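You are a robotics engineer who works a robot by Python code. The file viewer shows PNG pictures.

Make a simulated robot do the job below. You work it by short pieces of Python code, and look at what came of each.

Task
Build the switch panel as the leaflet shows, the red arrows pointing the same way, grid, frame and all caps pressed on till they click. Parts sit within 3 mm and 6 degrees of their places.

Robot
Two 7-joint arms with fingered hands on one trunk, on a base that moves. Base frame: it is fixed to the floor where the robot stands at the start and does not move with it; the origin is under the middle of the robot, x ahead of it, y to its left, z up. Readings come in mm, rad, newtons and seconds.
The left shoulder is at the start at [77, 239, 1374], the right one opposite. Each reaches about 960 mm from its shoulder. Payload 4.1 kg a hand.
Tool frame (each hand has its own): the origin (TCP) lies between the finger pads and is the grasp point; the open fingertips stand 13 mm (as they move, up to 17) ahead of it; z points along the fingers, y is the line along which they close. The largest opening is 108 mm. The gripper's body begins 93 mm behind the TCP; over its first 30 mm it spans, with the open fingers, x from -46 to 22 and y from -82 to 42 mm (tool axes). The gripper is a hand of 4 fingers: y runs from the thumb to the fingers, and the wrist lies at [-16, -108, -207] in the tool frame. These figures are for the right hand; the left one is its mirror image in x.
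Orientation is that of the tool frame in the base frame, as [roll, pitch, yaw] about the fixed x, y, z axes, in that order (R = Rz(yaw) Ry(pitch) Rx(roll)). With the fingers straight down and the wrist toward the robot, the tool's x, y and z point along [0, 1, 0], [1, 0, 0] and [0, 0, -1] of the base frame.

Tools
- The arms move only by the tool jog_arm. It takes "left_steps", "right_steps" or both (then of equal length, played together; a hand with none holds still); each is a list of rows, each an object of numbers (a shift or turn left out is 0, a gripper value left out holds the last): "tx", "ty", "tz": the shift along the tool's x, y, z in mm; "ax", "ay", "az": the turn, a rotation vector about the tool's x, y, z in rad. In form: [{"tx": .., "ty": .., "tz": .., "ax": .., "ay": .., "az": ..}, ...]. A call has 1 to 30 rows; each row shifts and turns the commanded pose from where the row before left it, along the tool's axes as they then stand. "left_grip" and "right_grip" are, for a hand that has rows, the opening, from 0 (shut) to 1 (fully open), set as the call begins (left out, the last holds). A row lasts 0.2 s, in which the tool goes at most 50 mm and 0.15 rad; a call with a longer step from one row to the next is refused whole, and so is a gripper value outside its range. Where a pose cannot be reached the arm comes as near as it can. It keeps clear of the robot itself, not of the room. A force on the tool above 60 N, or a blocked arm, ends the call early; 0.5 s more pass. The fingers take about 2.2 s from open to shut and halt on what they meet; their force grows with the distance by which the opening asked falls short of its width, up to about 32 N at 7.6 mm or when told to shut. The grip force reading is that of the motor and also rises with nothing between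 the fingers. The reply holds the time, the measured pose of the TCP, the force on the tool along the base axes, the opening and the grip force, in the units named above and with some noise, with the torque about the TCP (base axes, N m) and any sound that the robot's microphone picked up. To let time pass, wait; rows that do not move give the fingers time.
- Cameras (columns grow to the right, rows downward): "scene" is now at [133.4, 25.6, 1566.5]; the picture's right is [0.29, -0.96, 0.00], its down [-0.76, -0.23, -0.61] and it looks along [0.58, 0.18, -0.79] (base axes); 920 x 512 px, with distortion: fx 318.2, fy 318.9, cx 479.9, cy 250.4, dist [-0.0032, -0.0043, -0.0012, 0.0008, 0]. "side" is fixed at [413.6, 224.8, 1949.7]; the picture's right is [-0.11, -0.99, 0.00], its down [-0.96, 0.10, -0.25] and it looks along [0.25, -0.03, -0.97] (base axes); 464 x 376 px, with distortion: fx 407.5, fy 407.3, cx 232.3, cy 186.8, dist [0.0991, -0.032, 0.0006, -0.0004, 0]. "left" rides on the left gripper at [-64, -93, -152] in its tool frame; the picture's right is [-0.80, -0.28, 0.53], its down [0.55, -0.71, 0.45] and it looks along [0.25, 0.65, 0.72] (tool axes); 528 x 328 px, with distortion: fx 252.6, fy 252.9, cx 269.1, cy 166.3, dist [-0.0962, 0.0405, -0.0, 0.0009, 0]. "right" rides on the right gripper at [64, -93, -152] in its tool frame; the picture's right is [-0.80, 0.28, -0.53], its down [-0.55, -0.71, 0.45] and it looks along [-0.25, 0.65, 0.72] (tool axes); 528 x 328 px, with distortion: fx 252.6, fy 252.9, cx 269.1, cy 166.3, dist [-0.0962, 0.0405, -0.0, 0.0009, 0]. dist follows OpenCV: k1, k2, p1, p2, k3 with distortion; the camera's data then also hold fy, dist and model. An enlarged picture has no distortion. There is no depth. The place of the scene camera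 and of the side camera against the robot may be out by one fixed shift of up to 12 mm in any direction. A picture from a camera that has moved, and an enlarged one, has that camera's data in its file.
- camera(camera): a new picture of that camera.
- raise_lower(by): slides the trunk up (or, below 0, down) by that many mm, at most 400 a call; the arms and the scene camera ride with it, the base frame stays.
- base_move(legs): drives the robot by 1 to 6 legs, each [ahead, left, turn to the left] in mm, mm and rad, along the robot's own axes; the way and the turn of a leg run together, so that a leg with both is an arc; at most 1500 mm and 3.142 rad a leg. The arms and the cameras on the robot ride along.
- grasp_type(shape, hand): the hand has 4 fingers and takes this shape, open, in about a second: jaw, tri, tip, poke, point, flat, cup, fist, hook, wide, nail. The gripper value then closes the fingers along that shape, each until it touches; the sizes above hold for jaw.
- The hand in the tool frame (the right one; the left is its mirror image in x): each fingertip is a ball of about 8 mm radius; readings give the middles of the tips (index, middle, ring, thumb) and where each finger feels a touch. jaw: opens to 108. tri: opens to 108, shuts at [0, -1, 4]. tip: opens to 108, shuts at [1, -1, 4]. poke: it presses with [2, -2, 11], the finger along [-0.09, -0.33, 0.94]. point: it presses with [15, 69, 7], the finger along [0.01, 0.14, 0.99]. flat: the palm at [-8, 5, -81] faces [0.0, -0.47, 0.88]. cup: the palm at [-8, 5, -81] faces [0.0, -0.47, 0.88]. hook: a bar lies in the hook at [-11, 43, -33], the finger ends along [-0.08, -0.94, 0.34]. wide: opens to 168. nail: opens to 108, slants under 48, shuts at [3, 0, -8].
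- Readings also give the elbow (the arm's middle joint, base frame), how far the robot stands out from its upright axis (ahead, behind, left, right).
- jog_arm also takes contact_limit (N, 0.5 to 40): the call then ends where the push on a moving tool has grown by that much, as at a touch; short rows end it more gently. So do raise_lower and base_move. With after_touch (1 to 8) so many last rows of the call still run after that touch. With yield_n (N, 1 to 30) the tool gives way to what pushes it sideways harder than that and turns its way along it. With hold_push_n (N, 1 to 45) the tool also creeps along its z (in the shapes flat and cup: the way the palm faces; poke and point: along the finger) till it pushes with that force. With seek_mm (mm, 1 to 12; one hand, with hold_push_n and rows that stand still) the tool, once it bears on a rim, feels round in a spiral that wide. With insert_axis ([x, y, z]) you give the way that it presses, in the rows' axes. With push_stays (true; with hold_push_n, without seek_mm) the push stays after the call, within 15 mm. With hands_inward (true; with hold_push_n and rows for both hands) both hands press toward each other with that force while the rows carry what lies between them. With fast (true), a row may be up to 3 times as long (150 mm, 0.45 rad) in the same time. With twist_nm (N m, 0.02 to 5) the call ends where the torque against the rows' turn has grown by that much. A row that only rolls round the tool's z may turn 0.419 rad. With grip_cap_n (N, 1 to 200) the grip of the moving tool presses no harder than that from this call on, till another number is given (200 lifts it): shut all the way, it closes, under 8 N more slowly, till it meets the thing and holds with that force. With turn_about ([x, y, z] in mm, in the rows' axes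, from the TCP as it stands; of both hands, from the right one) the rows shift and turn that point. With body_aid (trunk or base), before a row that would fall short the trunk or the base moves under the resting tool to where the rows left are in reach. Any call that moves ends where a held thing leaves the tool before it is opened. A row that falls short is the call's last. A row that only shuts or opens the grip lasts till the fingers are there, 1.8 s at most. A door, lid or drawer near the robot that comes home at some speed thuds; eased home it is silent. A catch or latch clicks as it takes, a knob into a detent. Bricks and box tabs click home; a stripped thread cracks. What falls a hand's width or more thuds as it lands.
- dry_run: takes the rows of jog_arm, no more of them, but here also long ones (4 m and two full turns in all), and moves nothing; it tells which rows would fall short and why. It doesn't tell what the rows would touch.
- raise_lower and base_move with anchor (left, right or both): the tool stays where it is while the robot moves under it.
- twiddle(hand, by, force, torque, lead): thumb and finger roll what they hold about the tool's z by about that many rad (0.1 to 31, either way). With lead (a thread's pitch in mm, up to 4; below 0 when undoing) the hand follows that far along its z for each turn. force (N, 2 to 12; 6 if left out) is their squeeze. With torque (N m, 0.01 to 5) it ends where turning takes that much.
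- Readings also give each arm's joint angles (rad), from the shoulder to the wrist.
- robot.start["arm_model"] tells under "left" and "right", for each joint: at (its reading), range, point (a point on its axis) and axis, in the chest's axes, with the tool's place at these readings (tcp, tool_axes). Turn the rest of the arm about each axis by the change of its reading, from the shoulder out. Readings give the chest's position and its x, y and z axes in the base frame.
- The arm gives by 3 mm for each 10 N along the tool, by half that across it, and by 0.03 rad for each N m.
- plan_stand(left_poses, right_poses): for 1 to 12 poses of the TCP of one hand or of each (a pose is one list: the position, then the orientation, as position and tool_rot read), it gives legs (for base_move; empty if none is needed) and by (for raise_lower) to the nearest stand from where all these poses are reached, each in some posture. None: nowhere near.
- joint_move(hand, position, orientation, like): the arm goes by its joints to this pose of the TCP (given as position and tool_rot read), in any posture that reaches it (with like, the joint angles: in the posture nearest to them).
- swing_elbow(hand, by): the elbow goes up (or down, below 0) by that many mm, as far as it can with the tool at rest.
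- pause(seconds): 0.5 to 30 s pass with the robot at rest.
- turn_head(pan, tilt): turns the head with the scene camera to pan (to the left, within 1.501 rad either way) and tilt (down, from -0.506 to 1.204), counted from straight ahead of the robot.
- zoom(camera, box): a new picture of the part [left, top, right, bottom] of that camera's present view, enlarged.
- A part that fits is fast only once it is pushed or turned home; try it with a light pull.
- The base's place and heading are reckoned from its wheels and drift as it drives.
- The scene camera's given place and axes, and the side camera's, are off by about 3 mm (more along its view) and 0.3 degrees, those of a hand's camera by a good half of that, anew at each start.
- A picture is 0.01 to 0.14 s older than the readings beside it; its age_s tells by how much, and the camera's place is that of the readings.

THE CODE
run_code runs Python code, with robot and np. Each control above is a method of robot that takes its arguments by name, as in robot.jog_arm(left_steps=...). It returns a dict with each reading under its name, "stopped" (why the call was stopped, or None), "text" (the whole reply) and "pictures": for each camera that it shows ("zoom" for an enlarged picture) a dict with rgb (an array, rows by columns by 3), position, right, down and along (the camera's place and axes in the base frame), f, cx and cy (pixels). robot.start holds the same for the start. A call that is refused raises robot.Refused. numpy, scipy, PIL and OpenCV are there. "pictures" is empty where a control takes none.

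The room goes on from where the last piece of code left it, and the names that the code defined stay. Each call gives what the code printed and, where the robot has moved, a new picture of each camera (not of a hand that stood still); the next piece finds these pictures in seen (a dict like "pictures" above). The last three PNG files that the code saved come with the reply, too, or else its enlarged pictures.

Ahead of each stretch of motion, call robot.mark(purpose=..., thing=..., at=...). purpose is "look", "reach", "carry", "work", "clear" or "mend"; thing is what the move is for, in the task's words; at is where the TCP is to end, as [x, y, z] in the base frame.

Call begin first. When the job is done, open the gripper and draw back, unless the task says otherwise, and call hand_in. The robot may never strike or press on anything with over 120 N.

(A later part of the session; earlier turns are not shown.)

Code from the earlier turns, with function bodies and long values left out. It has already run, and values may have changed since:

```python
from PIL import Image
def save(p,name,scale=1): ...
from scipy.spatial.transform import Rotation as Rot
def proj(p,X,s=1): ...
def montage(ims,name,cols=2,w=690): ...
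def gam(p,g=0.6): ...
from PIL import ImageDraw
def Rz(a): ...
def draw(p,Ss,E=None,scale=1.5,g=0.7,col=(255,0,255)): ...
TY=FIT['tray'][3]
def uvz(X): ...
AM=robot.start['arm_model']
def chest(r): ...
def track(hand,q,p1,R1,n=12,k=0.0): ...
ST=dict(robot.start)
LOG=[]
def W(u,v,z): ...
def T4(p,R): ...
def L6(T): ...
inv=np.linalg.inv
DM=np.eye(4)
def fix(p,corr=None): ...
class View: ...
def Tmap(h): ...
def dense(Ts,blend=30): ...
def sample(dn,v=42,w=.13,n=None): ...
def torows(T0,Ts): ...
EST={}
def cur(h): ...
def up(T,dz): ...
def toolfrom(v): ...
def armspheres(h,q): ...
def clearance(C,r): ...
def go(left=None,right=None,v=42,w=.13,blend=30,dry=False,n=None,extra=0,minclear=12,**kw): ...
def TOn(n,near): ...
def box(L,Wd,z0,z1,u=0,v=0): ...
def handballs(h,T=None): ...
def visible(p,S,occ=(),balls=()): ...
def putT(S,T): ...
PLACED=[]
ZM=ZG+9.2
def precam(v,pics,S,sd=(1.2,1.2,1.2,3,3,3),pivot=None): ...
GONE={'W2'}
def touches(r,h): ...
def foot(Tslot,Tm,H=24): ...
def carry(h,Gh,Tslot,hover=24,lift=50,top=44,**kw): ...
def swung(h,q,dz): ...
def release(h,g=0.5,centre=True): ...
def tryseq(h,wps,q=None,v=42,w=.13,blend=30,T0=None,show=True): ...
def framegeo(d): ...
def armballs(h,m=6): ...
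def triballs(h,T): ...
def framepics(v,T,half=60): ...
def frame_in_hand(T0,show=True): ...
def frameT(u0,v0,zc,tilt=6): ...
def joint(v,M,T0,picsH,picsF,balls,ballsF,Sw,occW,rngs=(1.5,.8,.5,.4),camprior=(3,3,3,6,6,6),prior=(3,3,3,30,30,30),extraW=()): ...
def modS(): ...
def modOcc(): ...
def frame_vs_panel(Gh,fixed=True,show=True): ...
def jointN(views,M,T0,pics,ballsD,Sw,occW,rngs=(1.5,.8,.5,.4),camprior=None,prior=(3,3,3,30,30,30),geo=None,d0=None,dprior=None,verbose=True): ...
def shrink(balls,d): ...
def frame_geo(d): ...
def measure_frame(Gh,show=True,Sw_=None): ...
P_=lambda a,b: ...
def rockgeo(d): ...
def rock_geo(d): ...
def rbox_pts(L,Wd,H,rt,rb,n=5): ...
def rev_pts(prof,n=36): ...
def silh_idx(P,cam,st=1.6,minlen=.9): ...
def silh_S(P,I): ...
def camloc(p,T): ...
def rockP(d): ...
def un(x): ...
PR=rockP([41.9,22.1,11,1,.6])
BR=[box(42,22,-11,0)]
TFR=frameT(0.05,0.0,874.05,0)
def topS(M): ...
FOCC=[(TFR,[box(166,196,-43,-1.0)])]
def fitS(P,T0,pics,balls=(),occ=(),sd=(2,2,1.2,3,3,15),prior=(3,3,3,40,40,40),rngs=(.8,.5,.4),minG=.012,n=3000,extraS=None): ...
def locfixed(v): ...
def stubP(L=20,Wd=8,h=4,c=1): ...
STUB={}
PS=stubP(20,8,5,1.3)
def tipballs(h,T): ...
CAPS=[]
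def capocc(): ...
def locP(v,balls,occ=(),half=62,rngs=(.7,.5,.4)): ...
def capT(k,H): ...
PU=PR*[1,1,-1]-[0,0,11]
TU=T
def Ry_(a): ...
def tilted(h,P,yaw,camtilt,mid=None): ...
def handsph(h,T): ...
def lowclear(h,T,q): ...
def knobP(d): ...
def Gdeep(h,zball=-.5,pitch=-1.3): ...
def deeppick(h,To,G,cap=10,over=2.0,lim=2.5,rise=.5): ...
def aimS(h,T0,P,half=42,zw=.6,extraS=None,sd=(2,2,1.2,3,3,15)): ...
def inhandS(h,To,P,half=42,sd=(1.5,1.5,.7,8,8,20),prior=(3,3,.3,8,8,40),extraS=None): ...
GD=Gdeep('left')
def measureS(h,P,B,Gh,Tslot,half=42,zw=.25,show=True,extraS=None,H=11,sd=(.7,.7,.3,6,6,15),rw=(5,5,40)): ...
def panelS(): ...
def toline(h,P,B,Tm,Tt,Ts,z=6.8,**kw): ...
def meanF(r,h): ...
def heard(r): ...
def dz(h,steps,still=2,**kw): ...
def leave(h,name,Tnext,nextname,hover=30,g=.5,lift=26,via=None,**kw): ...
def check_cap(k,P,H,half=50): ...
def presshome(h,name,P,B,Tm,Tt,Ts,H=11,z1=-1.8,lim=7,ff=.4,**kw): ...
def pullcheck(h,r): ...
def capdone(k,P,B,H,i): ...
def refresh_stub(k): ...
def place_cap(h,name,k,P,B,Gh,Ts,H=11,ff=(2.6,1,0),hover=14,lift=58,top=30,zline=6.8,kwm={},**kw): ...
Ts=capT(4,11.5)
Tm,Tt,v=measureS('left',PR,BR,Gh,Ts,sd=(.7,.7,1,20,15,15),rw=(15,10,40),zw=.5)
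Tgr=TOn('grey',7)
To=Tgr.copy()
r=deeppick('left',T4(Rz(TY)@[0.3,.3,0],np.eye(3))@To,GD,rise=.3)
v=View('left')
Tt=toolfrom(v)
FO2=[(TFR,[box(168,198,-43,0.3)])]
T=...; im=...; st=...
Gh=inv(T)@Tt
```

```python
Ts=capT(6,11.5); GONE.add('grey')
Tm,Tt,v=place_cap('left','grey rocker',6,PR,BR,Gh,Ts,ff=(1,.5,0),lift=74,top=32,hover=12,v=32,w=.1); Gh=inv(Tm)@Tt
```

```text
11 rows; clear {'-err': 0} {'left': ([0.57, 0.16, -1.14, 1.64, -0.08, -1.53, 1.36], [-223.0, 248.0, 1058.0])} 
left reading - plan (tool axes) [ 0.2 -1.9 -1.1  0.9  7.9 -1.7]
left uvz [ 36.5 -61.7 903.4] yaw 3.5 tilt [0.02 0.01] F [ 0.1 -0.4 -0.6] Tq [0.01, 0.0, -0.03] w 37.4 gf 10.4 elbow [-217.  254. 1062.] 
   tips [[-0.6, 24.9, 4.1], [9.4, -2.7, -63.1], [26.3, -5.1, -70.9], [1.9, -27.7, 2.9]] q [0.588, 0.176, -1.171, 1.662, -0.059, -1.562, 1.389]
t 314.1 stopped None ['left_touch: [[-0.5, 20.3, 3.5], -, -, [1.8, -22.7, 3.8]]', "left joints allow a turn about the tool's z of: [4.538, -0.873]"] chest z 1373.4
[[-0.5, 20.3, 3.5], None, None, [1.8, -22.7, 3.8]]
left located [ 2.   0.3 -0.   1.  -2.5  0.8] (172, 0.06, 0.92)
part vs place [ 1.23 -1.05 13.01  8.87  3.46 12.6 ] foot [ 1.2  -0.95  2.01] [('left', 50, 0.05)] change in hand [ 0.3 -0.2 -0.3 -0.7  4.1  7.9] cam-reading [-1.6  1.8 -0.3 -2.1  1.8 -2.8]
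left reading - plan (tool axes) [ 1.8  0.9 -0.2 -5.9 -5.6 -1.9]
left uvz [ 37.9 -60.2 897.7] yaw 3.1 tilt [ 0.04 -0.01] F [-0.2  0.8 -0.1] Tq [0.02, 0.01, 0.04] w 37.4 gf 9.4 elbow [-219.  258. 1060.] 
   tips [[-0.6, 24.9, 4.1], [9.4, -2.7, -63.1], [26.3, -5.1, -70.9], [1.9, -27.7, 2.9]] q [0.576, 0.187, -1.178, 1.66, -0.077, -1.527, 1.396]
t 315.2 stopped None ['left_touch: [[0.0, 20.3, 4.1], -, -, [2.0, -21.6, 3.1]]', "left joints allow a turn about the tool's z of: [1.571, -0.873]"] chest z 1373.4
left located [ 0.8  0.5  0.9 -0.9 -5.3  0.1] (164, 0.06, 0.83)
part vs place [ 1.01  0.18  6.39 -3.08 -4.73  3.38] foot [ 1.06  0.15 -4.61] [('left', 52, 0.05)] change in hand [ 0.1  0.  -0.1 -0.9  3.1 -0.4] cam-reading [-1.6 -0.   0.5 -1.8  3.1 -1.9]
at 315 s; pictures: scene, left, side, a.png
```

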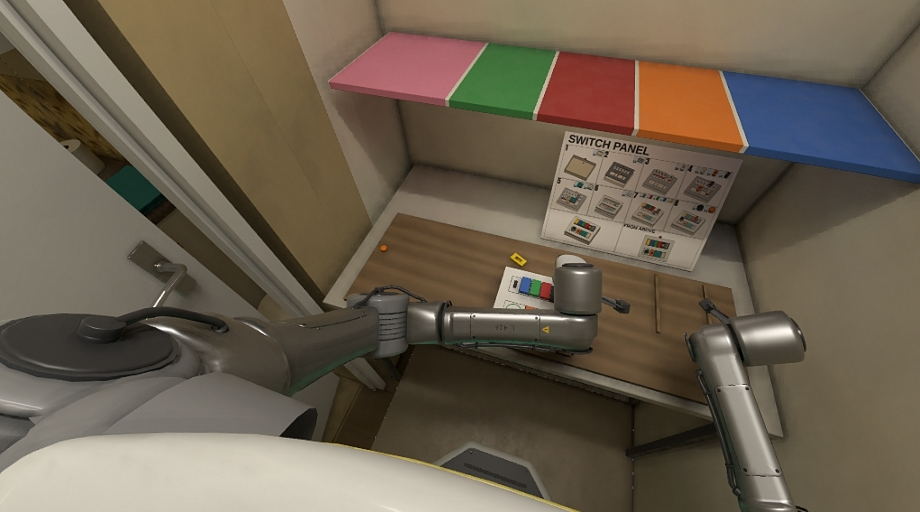

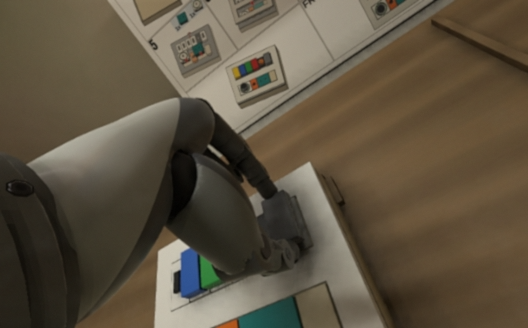

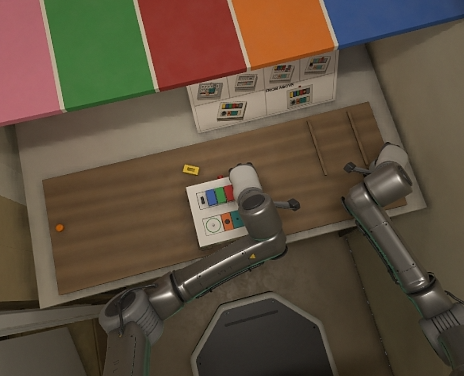

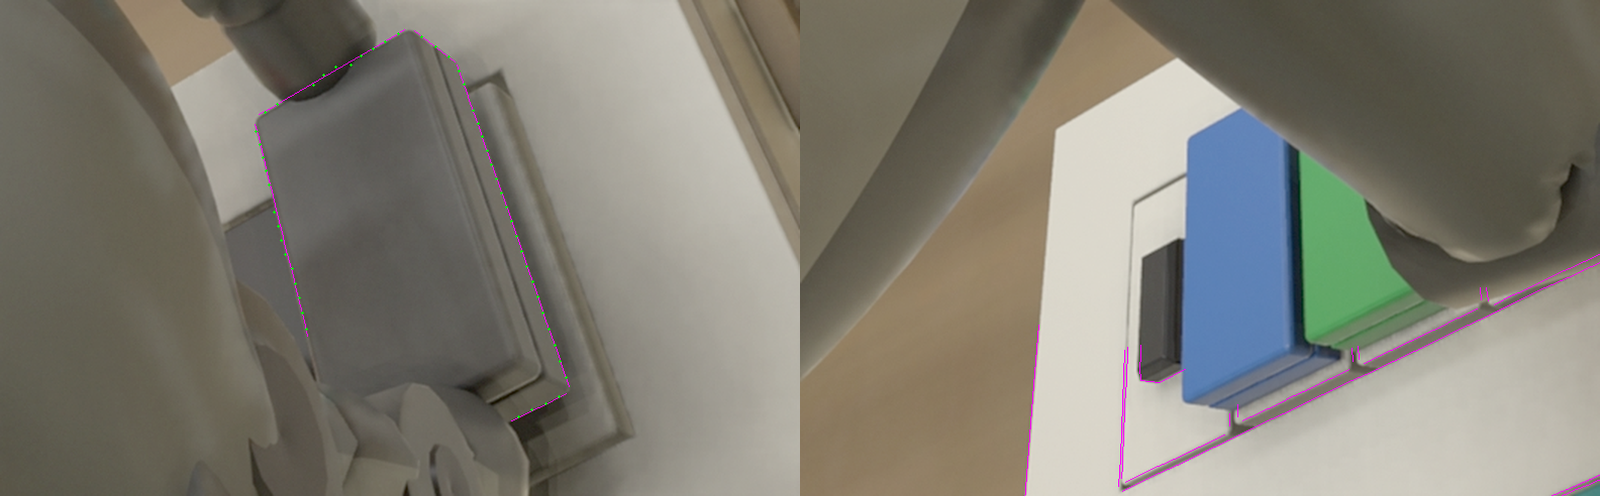

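```python
def locP(v,balls,occ=(),half=62,rngs=(.7,.5,.4)):
    cp=fix(v.full)['position']; S=[panelS()]
    for k,T in STUB.items():
        if k in(1,2,3,4,6): S.append(putT(silh_S(PS,silh_idx(PS,(inv(T)@np.append(cp,1))[:3])),T))
    S=np.concatenate(S); S=S[visible(v.full,S,list(occ)+capocc(),balls)]
    # tiles chosen greedily over the visible edges
    q=fix(v.full); X=S.mean(1); uv=proj(q,X); H_,W_=v.full['rgb'].shape[:2]; left=(uv[:,0]>6)&(uv[:,0]<W_-6)&(uv[:,1]>6)&(uv[:,1]<H_-6)&((X-q['position'])@q['along']>30); pics=[]; items=[]
    for _ in range(6):
        if left.sum()<8: break
        idx=np.where(left)[0]; D=np.abs(uv[idx][:,None]-uv[idx][None]); c=idx[((D[...,0]<70)&(D[...,1]<42)).sum(1).argmax()]
        x0=int(np.clip(uv[c,0]-76,0,W_-152)); y0=int(np.clip(uv[c,1]-47,0,H_-94)); p=v.box([x0,y0,x0+152,y0+94])
        m=left&(uv[:,0]>x0+3)&(uv[:,0]<x0+149)&(uv[:,1]>y0+3)&(uv[:,1]<y0+91); pics.append(p); items.append((p,S[m])); left&=~m
    T0=v.T(); precam(v,pics,S,sd=(1.5,1.5,1.5,3,3,3)); o=v.locate(items,rngs=rngs,step=9); print(v.cam,'located',L6(inv(T0)@v.T()).round(1),o[1:]); return pics,S
Tm,Tt,v=measureS('left',PR,BR,Gh,Ts)
montage([draw(p,S_,E,scale=1.3,g=.6) for (p,S_),E in zip(v.items,v.Es)],'b.png',3,520)
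```

```text
left located [-0.4  0.5  0.9 -0.4  0.1 -2.4] (291, 0.1, 0.83)
part vs place [ 1.18  0.29  6.39 -9.55 -1.36  3.11] foot [ 1.19  0.19 -4.61] [('left', 56, 0.04)] change in hand [ 0.   0.  -0.  -0.9  1.8  0.8] cam-reading [-1.6  0.1  0.5  0.1 -2.5 -1. ]
at 315 s; pictures: a.png, b.png
```

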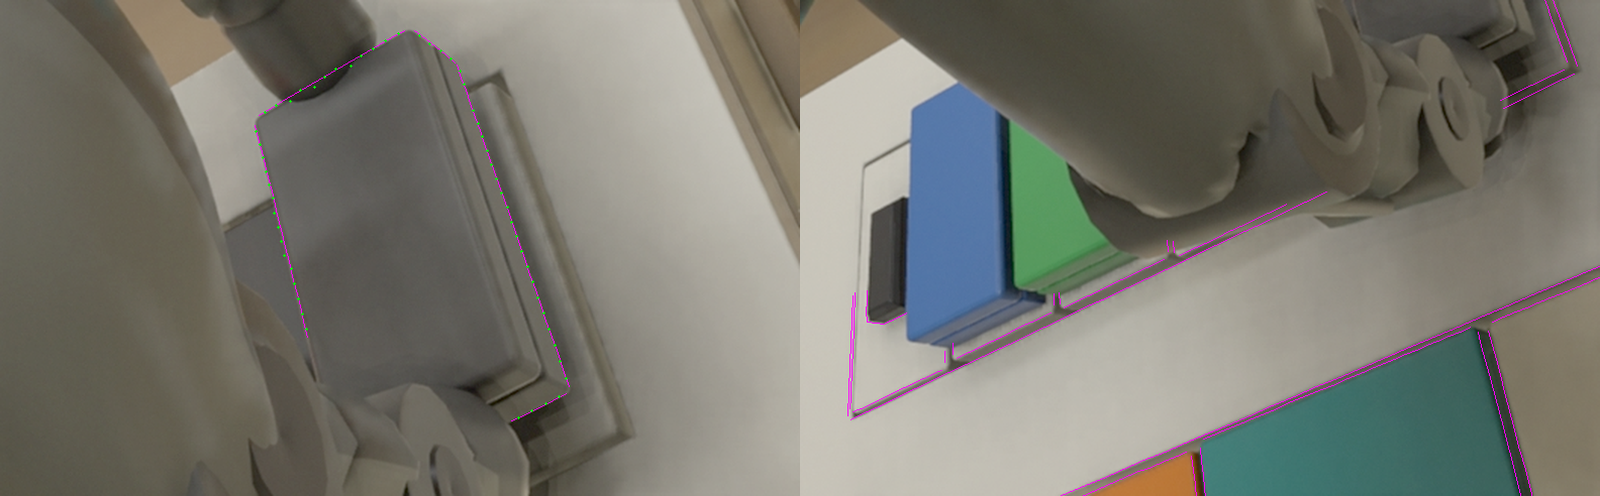

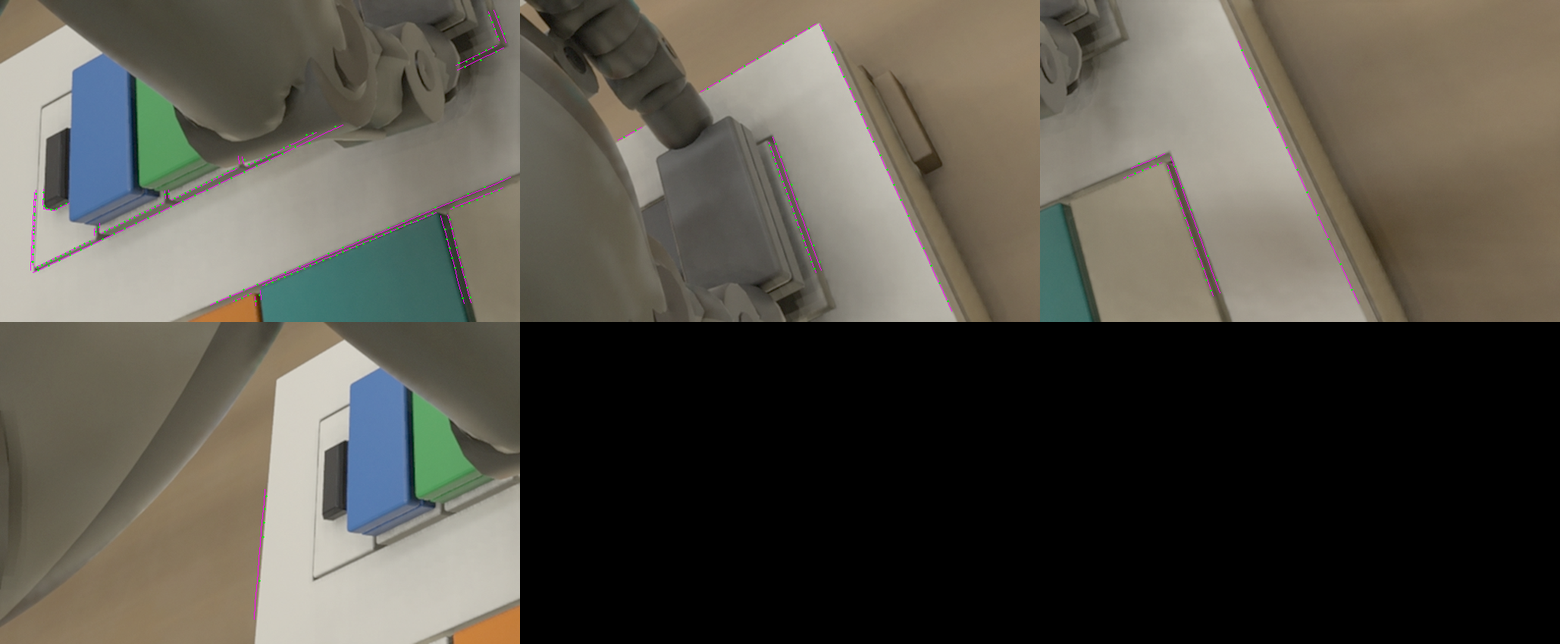

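```python
Gh=inv(Tm)@Tt
r=presshome('left','grey rocker',PR,BR,Tm,Tt,Ts,ff=0)
if heard(r): r=pullcheck('left',r)
Tm,Tt,v=measureS('left',PR,BR,Gh,Ts,sd=(.7,.7,1,20,15,15),rw=(15,10,40),zw=.5)
```

```text
left reading - plan (tool axes) [ 2.  -1.8 -2.1 -0.1  1.5  1. ]
left uvz [ 35.  -60.1 891.1] yaw 3.1 tilt [ 0.04 -0.01] F [ 1.8 -1.7  4.7] Tq [-0.02, 0.0, -0.03] w 38.3 gf 9.7 elbow [-219.  257. 1057.] 
   tips [[-0.6, 24.9, 4.1], [9.4, -2.7, -63.1], [26.3, -5.1, -70.9], [1.9, -27.7, 2.9]] q [0.567, 0.185, -1.183, 1.646, -0.087, -1.511, 1.403]
t 316.6 stopped None ['left_touch: [[-0.2, 20.5, 3.7], -, -, [0.6, -23.7, 3.7]]', "left joints allow a turn about the tool's z of: [1.571, -0.873]", 'heard: snap'] chest z 1373.5
went down 6.6 of 6.4 ['heard: snap'] [[-0.2, 20.5, 3.7], None, None, [0.6, -23.7, 3.7]]
z 891.2 F [ 0.2  -0.43 -0.61] w 38.3 [[0.0, 20.3, 4.1], None, None, [1.7, -22.0, 2.6]] [] None
left located [ 0.7 -0.5  0.9 -1.5 -1.7 -1.6] (288, 0.11, 0.78)
part vs place [  0.19   0.59   0.87 -16.39   9.21   6.79] foot [  0.09   0.41 -10.13] [('left', 49, 0.05)] change in hand [ 0.1 -0.   0.1 -9.   9.5  1.9] cam-reading [-1.5 -0.1 -0.4  0.   1.9 -2.7]
at 318 s; pictures: scene, left, side, a.png
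```

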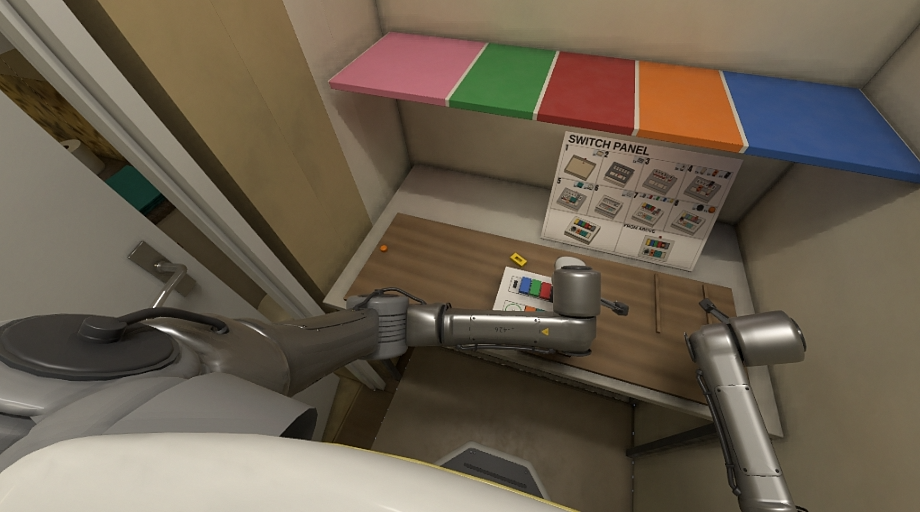

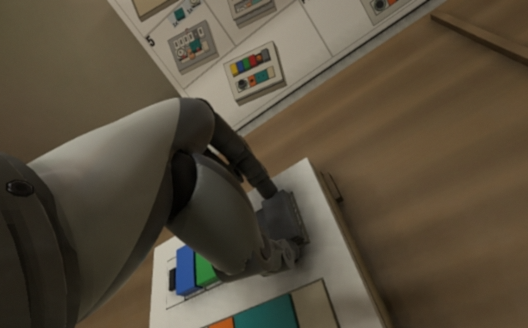

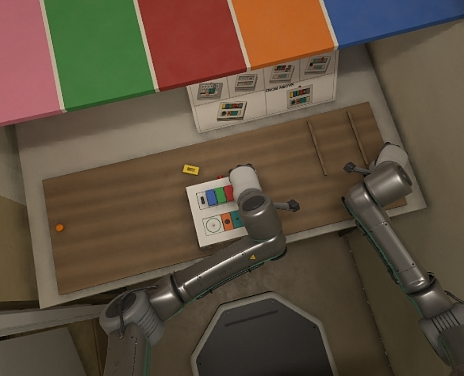

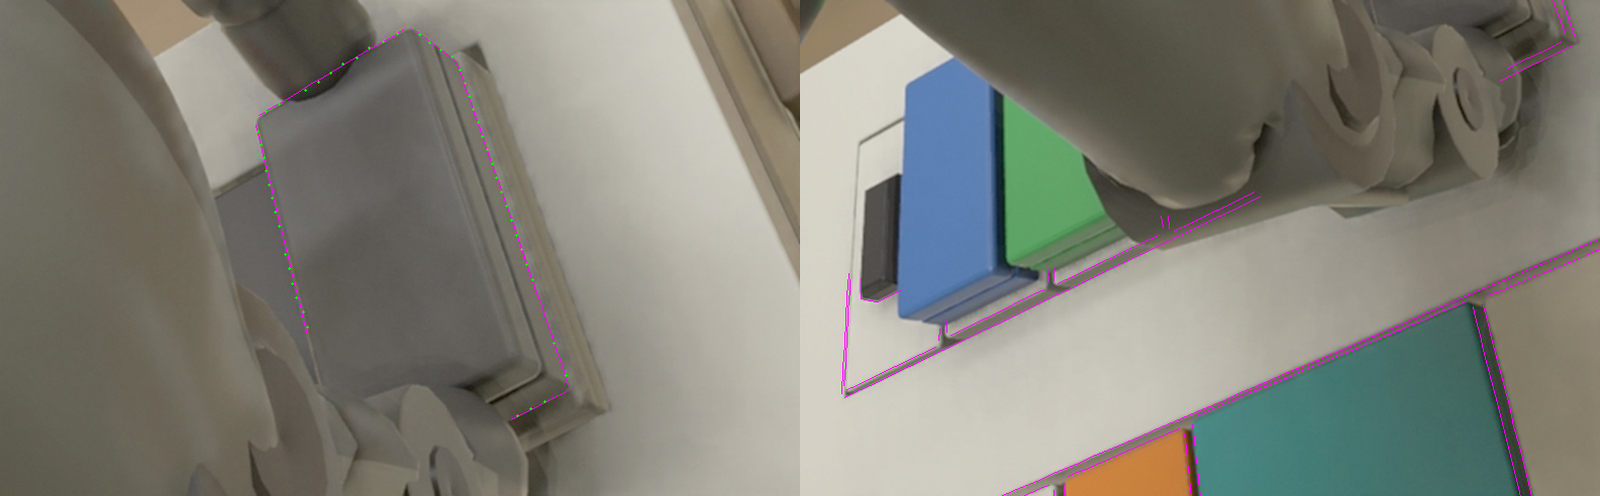

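```python
r=dz('left',[-1.3],still=3)
vs=View('scene'); vd=View('side'); locfixed(vs); locfixed(vd)
T,st,im=fitS(PU,TU,[vs.z(TU[:3,3],50),vd.z(TU[:3,3],50)],balls=[],occ=FOCC,sd=(1,1,.01,.1,.1,10),prior=(5,5,.01,.1,.1,100)); TU=T; print(uvz(T[:3,3]),np.degrees(np.arctan2(T[1,0],T[0,0])-TY),st)
for l in LOG:
    if l.get('left_shape')=='tip' and l.get('left_gripper_width',99)<45 and l['time_s']<200: pass
print(sorted({(round(l['right_gripper_width']),tuple(l['right_fingertips'][0]),tuple(l['right_fingertips'][3])) for l in LOG if l.get('right_shape')=='tip'}))
print(sorted({(round(l['left_gripper_width']),tuple(l['left_fingertips'][0]),tuple(l['left_fingertips'][3])) for l in LOG if l.get('left_shape')=='tip'})[::6])
```

```text
z 893.1 F [ 1.02 -1.16 -3.87] w 37.8 [[-0.4, 20.0, 4.1], None, None, [2.1, -22.1, 3.6]] [] None
scene [-0.3 -0.2 -2.  -0.4 -0.2 -0.2] (146, 0.05, 0.99)
side [ 0.1 -0.3 -1.6  0.  -0.4 -2. ] (277, 0.06, 0.99)
[138.64  74.49 842.  ] 62.19296550353447 [('scene', 54, 0.08), ('side', 78, 0.05)]
[(0, (1.3, 6.3, 5.3), (0.9, -8.6, 3.8)), (0, (7.8, 2.3, 4.1), (1.1, -6.5, 2.8)), (15, (0.6, 13.0, 4.2), (0.9, -16.8, 3.0)), (35, (-0.6, 23.4, 3.8), (-1.6, -29.2, 2.2)), (37, (0.1, 24.1, 4.8), (-1.9, -31.5, 3.2)), (38, (0.1, 24.1, 4.8), (-1.9, -31.5, 3.2)), (39, (0.2, 25.0, 3.8), (-3.3, -32.6, 2.8)), (40, (-0.6, 26.5, 3.9), (-2.4, -29.1, 2.3)), (41, (-0.6, 26.5, 3.9), (-2.4, -29.1, 2.3)), (46, (0.2, 31.4, 3.6), (-3.5, -32.5, 2.3)), (55, (0.7, 36.0, 4.4), (-4.2, -37.2, 1.9)), (57, (-0.2, 34.4, 4.4), (-3.7, -36.9, 3.1)), (62, (0.5, 36.6, 4.9), (-3.7, -38.5, 3.0)), (63, (-0.4, 38.0, 5.7), (-3.9, -38.7, 3.0)), (63, (0.2, 37.7, 4.0), (-4.0, -38.8, 2.4)), (100, (0.5, 61.1, 2.5), (-7.1, -60.3, 1.2)), (100, (2.3, 58.4, 3.6), (-6.9, -57.2, 4.1))]
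[(35, (-1.4, 22.9, 4.0), (2.4, -30.5, 3.2)), (37, (-0.9, 23.1, 4.1), (2.5, -30.1, 2.8)), (38, (-1.5, 24.1, 3.8), (3.7, -32.0, 2.7)), (39, (-1.1, 23.7, 4.2), (2.8, -32.0, 3.5)), (39, (1.1, 24.1, 4.0), (3.1, -32.4, 3.4)), (41, (-0.7, 24.4, 4.0), (3.1, -32.4, 3.4)), (54, (0.2, 33.4, 4.7), (4.4, -37.7, 2.3)), (56, (-0.1, 34.6, 4.2), (3.3, -39.9, 2.8)), (64, (-0.4, 39.2, 4.2), (3.5, -40.3, 2.8))]
at 319 s; pictures: scene, side, 1418_zoom.png, 1419_zoom.png, 1420_zoom.png
```

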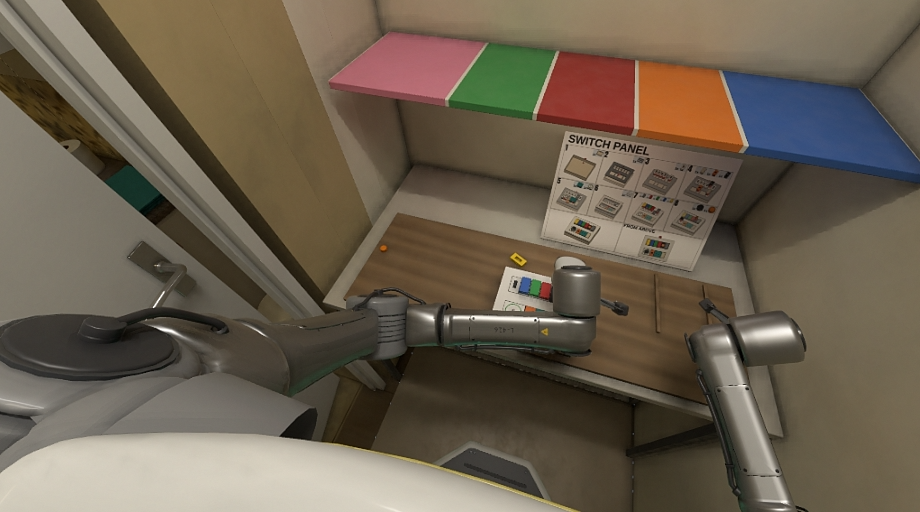

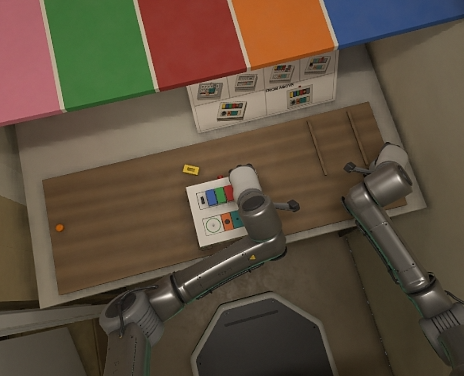

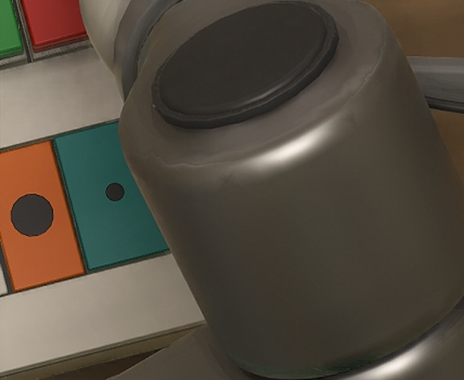

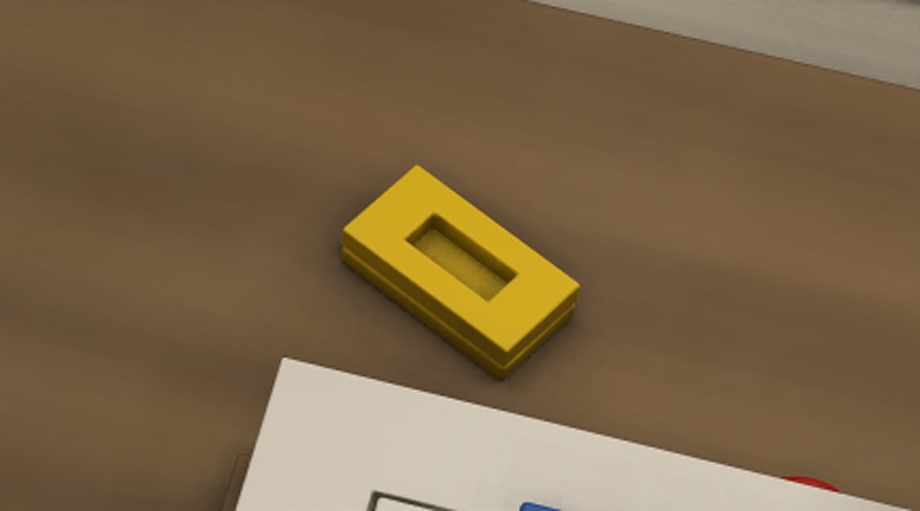

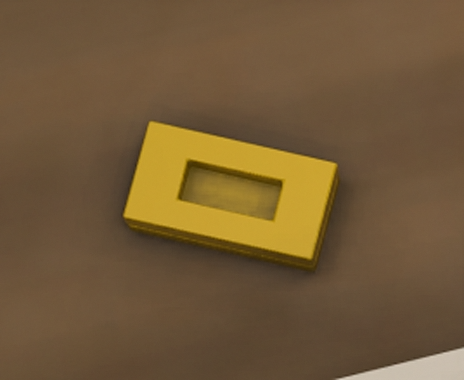

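```python
MF_=(-0.6,-2,3.6)
OB={'board':([-130,-550,780],[480,540,831]),'panel':([-90,-106,0],[90,106,887])}
yawU=np.degrees(np.arctan2(TU[1,0],TU[0,0])-TY); Pp=uvz((TU@[13,0,0,1])[:3]); Pp[2]=841; print(Pp,yawU)
Tp=tilted('left',Pp,yawU-90,-31,MF_); T0=cur('left')
qp=tryseq('left',[up(T0,28),up(Tp,75),up(Tp,25),Tp]); print(lowclear('left',Tp,qp))
def flippath(u0,v0,yaw1,t1,n=14,gap=7):
    out=[]
    for s in np.linspace(0,1,n+1)[1:]:
        a=min(1,s*1.25); sm=a*a*(3-2*a); P=Pp[:2]+(np.array([u0,v0])-Pp[:2])*sm
        b=np.clip((s-.12)/.88,0,1); tl=-31+(t1+31)*b; al=np.radians(tl+31)
        # lowest corner of the rocker under the pinch
        cs=np.array([[8,1],[8,-10],[-34,1],[-34,-10]]); low=-(cs[:,0]*np.sin(al)+cs[:,1]*np.cos(al)).min()
        out.append(tilted('left',(*P,831+low+gap),yawU-90+(yaw1-yawU+90)*sm,tl,MF_))
    return out
def evalpath(h,q,T0,wps):
    P=sample(dense([T0]+wps,10),25,.1); cp,cR=chest(ST); worst={}; rng=np.array(AM[h]['range']); jm=9; err=0; dq=0
    for T in P:
        q0=q.copy(); Tm_=DM@T; q,e,_,_=track(h,q,cR.T@(Tm_[:3,3]-cp),cR.T@T[:3,:3] if False else cR.T@Tm_[:3,:3],n=3,k=.01); err=max(err,e); dq=max(dq,np.abs(q-q0).max())
        jm=min(jm,(q-rng[:,0]).min(),(rng[:,1]-q).min()); sp=armspheres(h,q)
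        for n,d in clearance(*sp).items():
            if n!='table': worst[n]=min(worst.get(n,(1e9,0)),(round(d),0))
        for n,d in lowclear(h,T,q).items(): worst[n]=min(worst.get(n,(1e9,0)),d)
    print(len(P),'err %.1f jm %.2f dq %.2f'%(err,jm,dq),{n:d for n,d in worst.items() if d[0]<60},q.round(2),'elbow',sp[0][4].round(),'wrist',sp[0][11].round()); return q
for u0,v0 in ((0,290),(-25,290),(-10,250)):
    for yaw1 in (-28,-45,-60):
        print(u0,v0,yaw1,end=' '); evalpath('left',qp,Tp,[up(Tp,7)]+flippath(u0,v0,yaw1,86))
```

```text
[144.7   85.99 841.  ] 62.19296550353447
10 rows err 0.0 jm 0.46 {'leftwall': 44, 'jamb': 50, 'leaflet0': 59, 'leaflet1': 68} [ 0.71  0.58 -1.    1.28  1.41 -0.58  0.14] elbow [-176.  389. 1141.]
{'board': (6, 2), 'panel': (16, 1)}
0 290 -28 23 err 0.0 jm 0.52 dq 0.22 {'leftwall': (50, 0), 'jamb': (40, 0), 'board': (9, 1), 'panel': (18, 0)} [ 0.23  0.56 -1.23  1.43 -1.09 -1.49  0.61] elbow [-348.  410. 1047.] wrist [-192.  156.  900.]
0 290 -45 24 err 0.0 jm 0.57 dq 0.18 {'leftwall': (45, 0), 'jamb': (31, 0), 'board': (9, 1), 'panel': (19, 0)} [ 0.09  0.67 -1.08  1.49 -1.37 -1.12  0.7 ] elbow [-398.  450. 1060.] wrist [-223.  217.  900.]
0 290 -60 24 err 0.0 jm 0.57 dq 0.31 {'leftwall': (39, 0), 'jamb': (23, 0), 'board': (9, 1), 'panel': (19, 0)} [-0.1   0.67 -0.71  1.5  -1.88 -0.65  0.99] elbow [-463.  456. 1062.] wrist [-234.  278.  900.]
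-25 290 -28 23 err 0.0 jm 0.50 dq 0.22 {'leftwall': (50, 0), 'jamb': (41, 0), 'board': (9, 1), 'panel': (16, 0)} [ 0.18  0.57 -1.23  1.47 -1.13 -1.5   0.6 ] elbow [-367.  414. 1044.] wrist [-217.  156.  900.]
-25 290 -45 24 err 0.0 jm 0.52 dq 0.19 {'leftwall': (45, 0), 'jamb': (32, 0), 'board': (9, 1), 'panel': (17, 0)} [ 0.04  0.68 -1.08  1.53 -1.4  -1.14  0.69] elbow [-416.  454. 1061.] wrist [-248.  217.  900.]
-25 290 -60 24 err 0.0 jm 0.52 dq 0.28 {'leftwall': (40, 0), 'jamb': (24, 0), 'board': (9, 1), 'panel': (18, 0)} [-0.14  0.7  -0.75  1.54 -1.86 -0.69  0.97] elbow [-477.  464. 1068.] wrist [-259.  278.  900.]
-10 250 -28 23 err 0.0 jm 0.44 dq 0.22 {'leftwall': (52, 0), 'jamb': (45, 0), 'board': (9, 1), 'panel': (9, 7)} [ 0.25  0.5  -1.29  1.42 -1.08 -1.56  0.58] elbow [-339.  386. 1037.] wrist [-202.  116.  900.]
-10 250 -45 23 err 0.0 jm 0.55 dq 0.20 {'leftwall': (48, 0), 'jamb': (36, 0), 'board': (9, 1), 'panel': (14, 0)} [ 0.13  0.62 -1.18  1.5  -1.33 -1.22  0.64] elbow [-383.  432. 1051.] wrist [-233.  177.  900.]
-10 250 -60 24 err 0.0 jm 0.54 dq 0.20 {'leftwall': (42, 0), 'jamb': (28, 0), 'board': (9, 1), 'panel': (15, 0)} [-0.02  0.68 -0.92  1.52 -1.69 -0.81  0.84] elbow [-436.  456. 1061.] wrist [-244.  238.  900.]
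at 319 s; pictures: none, as the robot has not moved
```

```python
CAPS.append((capT(6,11.5),PR,BR))
robot.mark(purpose='clear',thing='grey rocker',at=list((DM@up(cur('left'),28))[:3,3]))
r=release('left',.5); T0=cur('left')
Pit=T4(MF_,np.eye(3))@T4([0,0,0],Rot.from_rotvec([np.radians(-.5),0,0]).as_matrix())@T4(-np.array(MF_),np.eye(3))
Tp=tilted('left',Pp,yawU-90,-31,MF_)@Pit
robot.mark(purpose='mend',thing='yellow rocker',at=list((DM@Tp)[:3,3]))
r=go(left=[up(T0,30)],v=16)
r=go(left=[up(Tp,72),up(Tp,26)],blend=26,v=30,w=.09,left_grip=.34,grip_cap_n=200,extra=1)
T,im=check_cap(6,PR,11.5); CAPS[-1]=(T,PR,BR); STUB.pop(6); PLACED[4]=(T4(np.append(T[:2,3],ZM),PLACED[4][0][:3,:3]),PLACED[4][1])
v=View('left'); Tt=toolfrom(v); locP(v,handballs('left',Tt)); Tt=toolfrom(v)
T,st,im2=fitS(PU,TU,[v.z(TU[:3,3]-[0,0,5],42)],balls=tipballs('left',Tt),occ=FO2,sd=(1.5,1.5,.3,3,3,15),prior=(3,3,.3,2,2,30)); print(L6(inv(TU)@T),st,L6(inv(Tmap('left'))@Tt)); montage(im+im2+[gam(v.full,.6)],'a.png',2,750)
```

```text
left uvz [ 33.4 -60.1 896.4] yaw 3.1 tilt [ 0.04 -0.01] F [0.2 0.8 0.4] Tq [0.0, 0.01, -0.01] w 54.2 gf 0.1 elbow [-223.  259. 1056.] 
   tips [[0.4, 33.1, 5.2], [9.1, -4.4, -51.2], [26.6, -7.9, -60.4], [3.0, -35.8, 3.5]] q [0.567, 0.187, -1.176, 1.662, -0.084, -1.525, 1.395]
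t 321.4 stopped None ["left joints allow a turn about the tool's z of: [4.538, -0.873]"] chest z 1372.8
left reading - plan (tool axes) [-0.4  1.7  1.4  0.   0.  -0. ]
left uvz [ 35.2 -60.4 925.1] yaw 3.1 tilt [ 0.04 -0.01] F [-0.   0.5  0.4] Tq [0.01, 0.02, -0.02] w 54.2 gf 0.0 elbow [-219.  254. 1060.] 
   tips [[0.4, 33.1, 5.2], [9.1, -4.4, -51.2], [26.6, -7.9, -60.4], [3.0, -35.8, 3.5]] q [0.585, 0.183, -1.145, 1.728, -0.066, -1.599, 1.361]
t 322.5 stopped None ["left joints allow a turn about the tool's z of: [4.538, -0.873]"] chest z 1372.8
12 rows; clear {'-err': 0, 'leftwall': 47, 'jamb': 51, 'leaflet0': 71, 'leaflet1': 71} {'left': ([0.7, 0.62, -0.99, 1.37, 1.34, -0.6, 0.24], [-178.0, 404.0, 1148.0])} 
left reading - plan (tool axes) [-0.7  0.9  1.2  2.8  0.1  1.1]
left uvz [147.8  85.7 869.1] yaw -27.7 tilt [-0.23 -0.46] F [-0.9 -0.2  0.2] Tq [0.01, 0.0, 0.01] w 36.9 gf 0.0 elbow [-179.  406. 1148.] 
   tips [[-0.2, 26.1, 3.4], [9.1, -4.4, -51.2], [26.6, -7.9, -60.4], [2.4, -26.7, 2.9]] q [0.705, 0.625, -0.995, 1.386, 1.33, -0.604, 0.264]
t 325.8 stopped None ["left joints allow a turn about the tool's z of: [0.0, -2.269]"] chest z 1372.1
scene [-0.4 -0.4 -1.1 -0.8  0.1 -0.7] (561, 0.05, 0.98)
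side [-0.1  0.1 -1.1  0.4 -0.2 -1.5] (520, 0.05, 0.99)
6 cap vs place [  0.63  -0.67   0.    16.78 -12.53   6.98] [('scene', 67, 0.07), ('side', 75, 0.1)]
left located [-0.5  1.8  0.5  3.8 -2.3  0. ] (310, 0.11, 0.78)
[-0.02  0.08 -0.11 -0.02 -0.04 -0.2 ] [('left', 54, 0.01)] [ 2.83  0.91 -1.61 -2.11  1.59 -0.33]
at 326 s; pictures: scene, left, side, a.png
```

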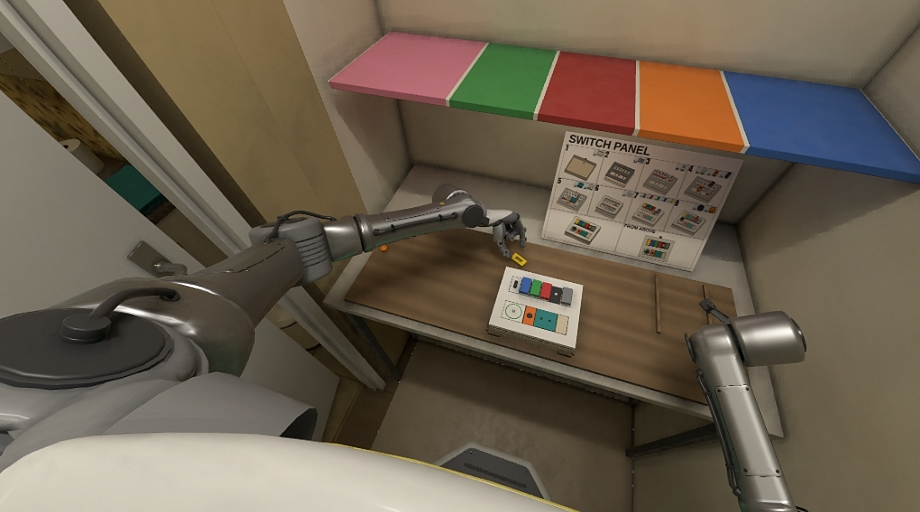

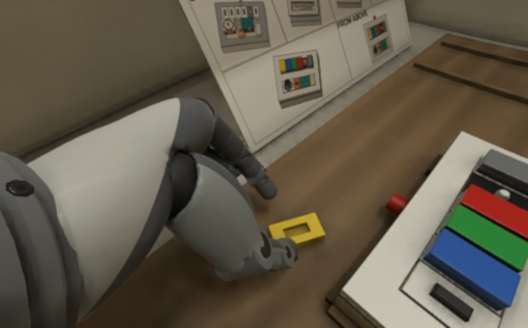

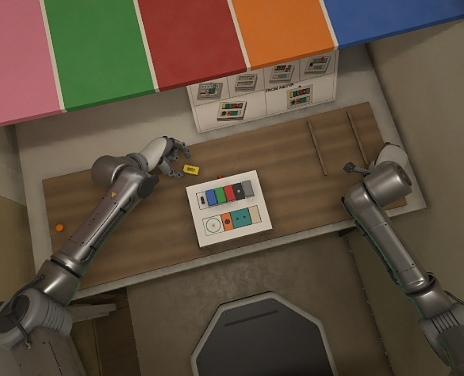

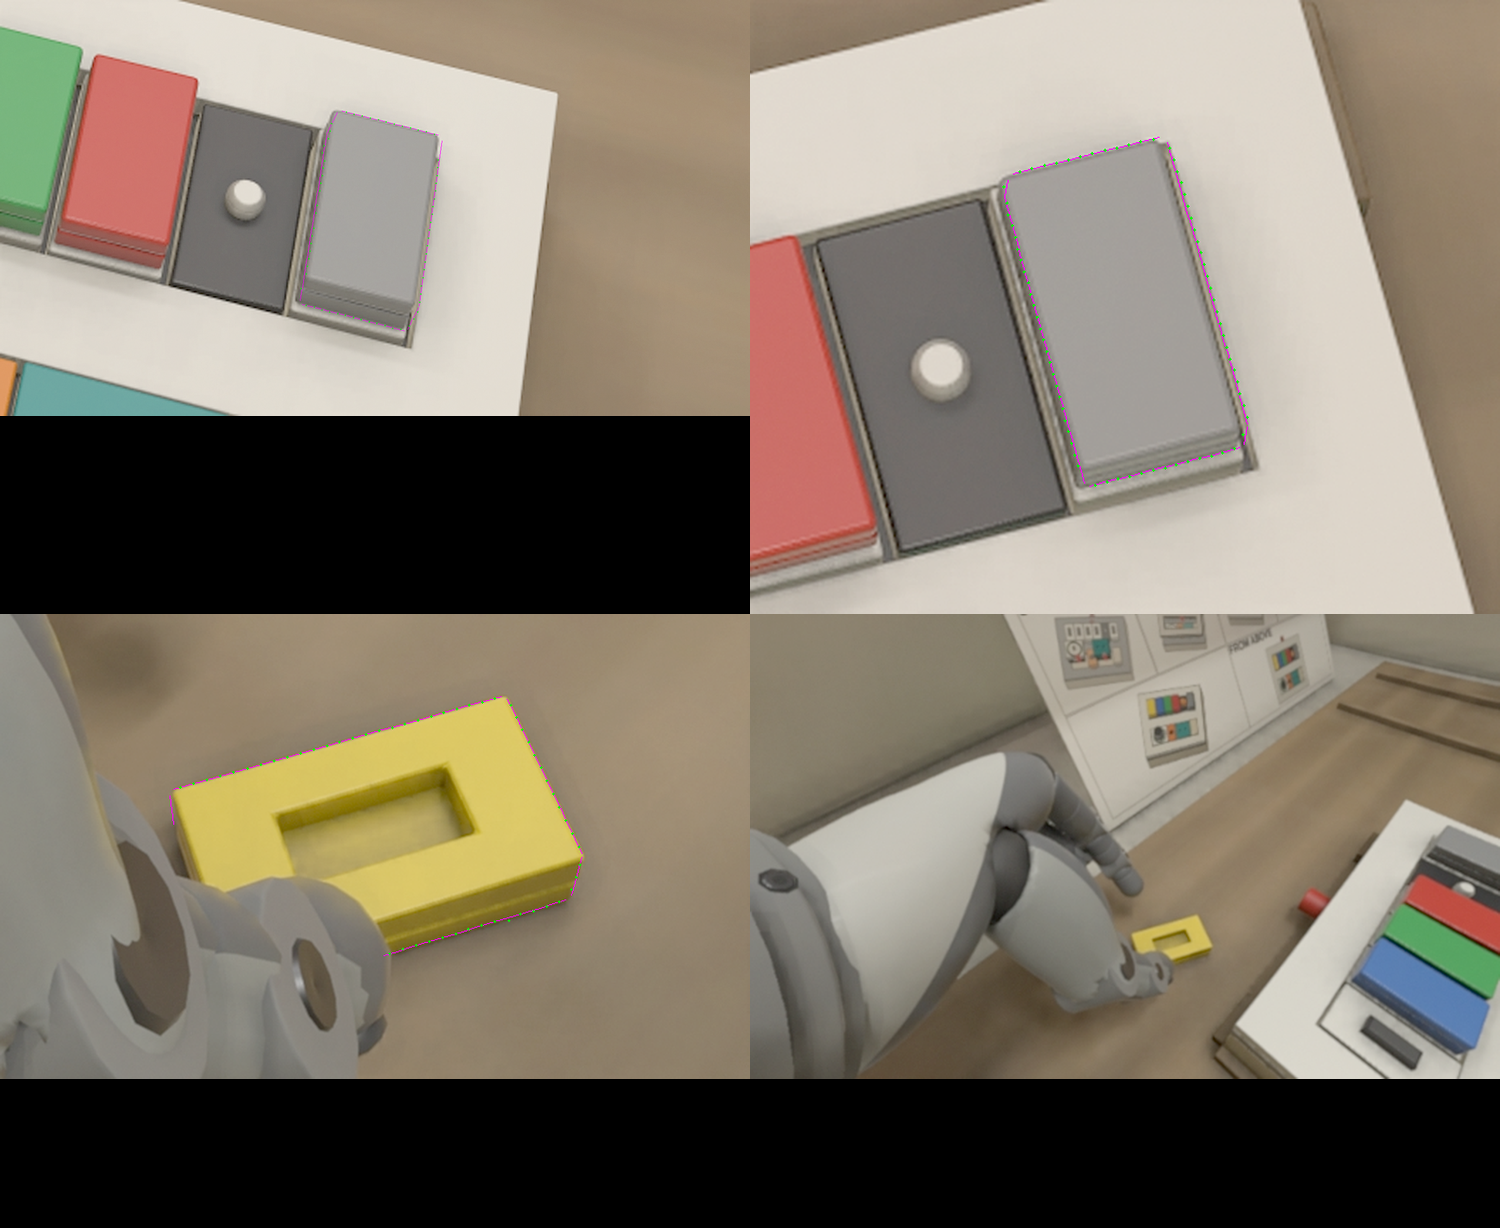

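```python
EST['left']=Tt; vs=View('scene'); vd=View('side'); locfixed(vs); locfixed(vd)
X=Tt[:3,3]+[0,15,15]; a=vs.z(X,70); b=vd.z(X,70)
C,rr=handsph('left',Tt); Sg=[]
for c,r_ in zip(C[:8],rr[:8]):
    Sg.append((W(*c),r_))
def drawsph(p,Sg):
    im=Image.fromarray(gam(p,.6)); im=im.resize((int(im.width*1.5),int(im.height*1.5)),Image.LANCZOS); D=ImageDraw.Draw(im); q=fix(p)
    for c,r_ in Sg:
        u,w=proj(q,[c],1.5)[0]; R=r_*q['f']*1.5/((c-q['position'])@q['along']); D.ellipse([u-R,w-R,u+R,w+R],outline=(255,0,255))
    return np.array(im)
montage([drawsph(a,Sg),drawsph(b,Sg)],'a.png',2,800)
FP=flippath(-10,270,-38,86)
q=np.array(ST['left_joint angles']); q1=tryseq('left',[Tp]); evalpath('left',q1,Tp,[up(Tp,7)]+FP)
for d in (-20,-35):
    qq,dd=swung('left',q,d); print(d,dd,qq.round(2)); q1=tryseq('left',[Tp],qq); evalpath('left',q1,Tp,[up(Tp,7)]+FP)
P=sample(dense([cur('left'),Tp,up(Tp,7)]+FP,6),30,.12); print(len(P)); print(robot.dry_run(left_steps=torows(cur('left'),P))['text'])
```

```text
scene [-0.3 -0.4 -1.1 -0.8 -0.  -0.6] (561, 0.05, 0.98)
side [-0.2  0.3 -1.   0.5 -0.1 -1.6] (520, 0.07, 0.99)
1 rows err 0.0 jm 0.98 {'leftwall': 71, 'jamb': 79, 'leaflet0': 60, 'leaflet1': 68} [ 0.7   0.58 -0.99  1.29  1.39 -0.58  0.16] elbow [-178.  392. 1138.]
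23 err 0.0 jm 0.55 dq 0.20 {'leftwall': (48, 0), 'jamb': (37, 0), 'board': (9, 1), 'panel': (16, 0)} [ 0.16  0.61 -1.2   1.49 -1.24 -1.33  0.62] elbow [-373.  427. 1048.] wrist [-222.  171.  900.]
-20 -21.424431087453826 [ 0.64  0.57 -0.86  1.38  1.27 -0.7   0.22]
1 rows err 0.0 jm 0.93 {'leaflet0': 60, 'leaflet1': 68} [ 0.64  0.53 -0.86  1.28  1.31 -0.67  0.13] elbow [-191.  381. 1119.]
23 err 0.0 jm 0.55 dq 0.18 {'jamb': (53, 0), 'board': (9, 1), 'panel': (16, 0)} [ 0.12  0.58 -1.14  1.48 -1.28 -1.28  0.6 ] elbow [-387.  422. 1042.] wrist [-222.  171.  900.]
-35 -37.57507171837358 [ 0.6   0.52 -0.75  1.37  1.21 -0.78  0.18]
1 rows err 0.0 jm 0.89 {'leaflet0': 60, 'leaflet1': 68} [ 0.6   0.49 -0.76  1.28  1.26 -0.74  0.09] elbow [-200.  370. 1105.]
23 err 0.0 jm 0.56 dq 0.16 {'board': (9, 1), 'panel': (16, 0)} [ 0.08  0.56 -1.08  1.48 -1.32 -1.24  0.59] elbow [-399.  416. 1038.] wrist [-222.  171.  900.]
21
every row is in reach
left fingertips at the last pose, as now bent (base frame): [[607.0, 466.0, 870.0], [554.0, 433.0, 883.0], [546.0, 429.0, 901.0], [560.0, 491.0, 872.0]]
at 326 s; pictures: scene, side, a.png
```

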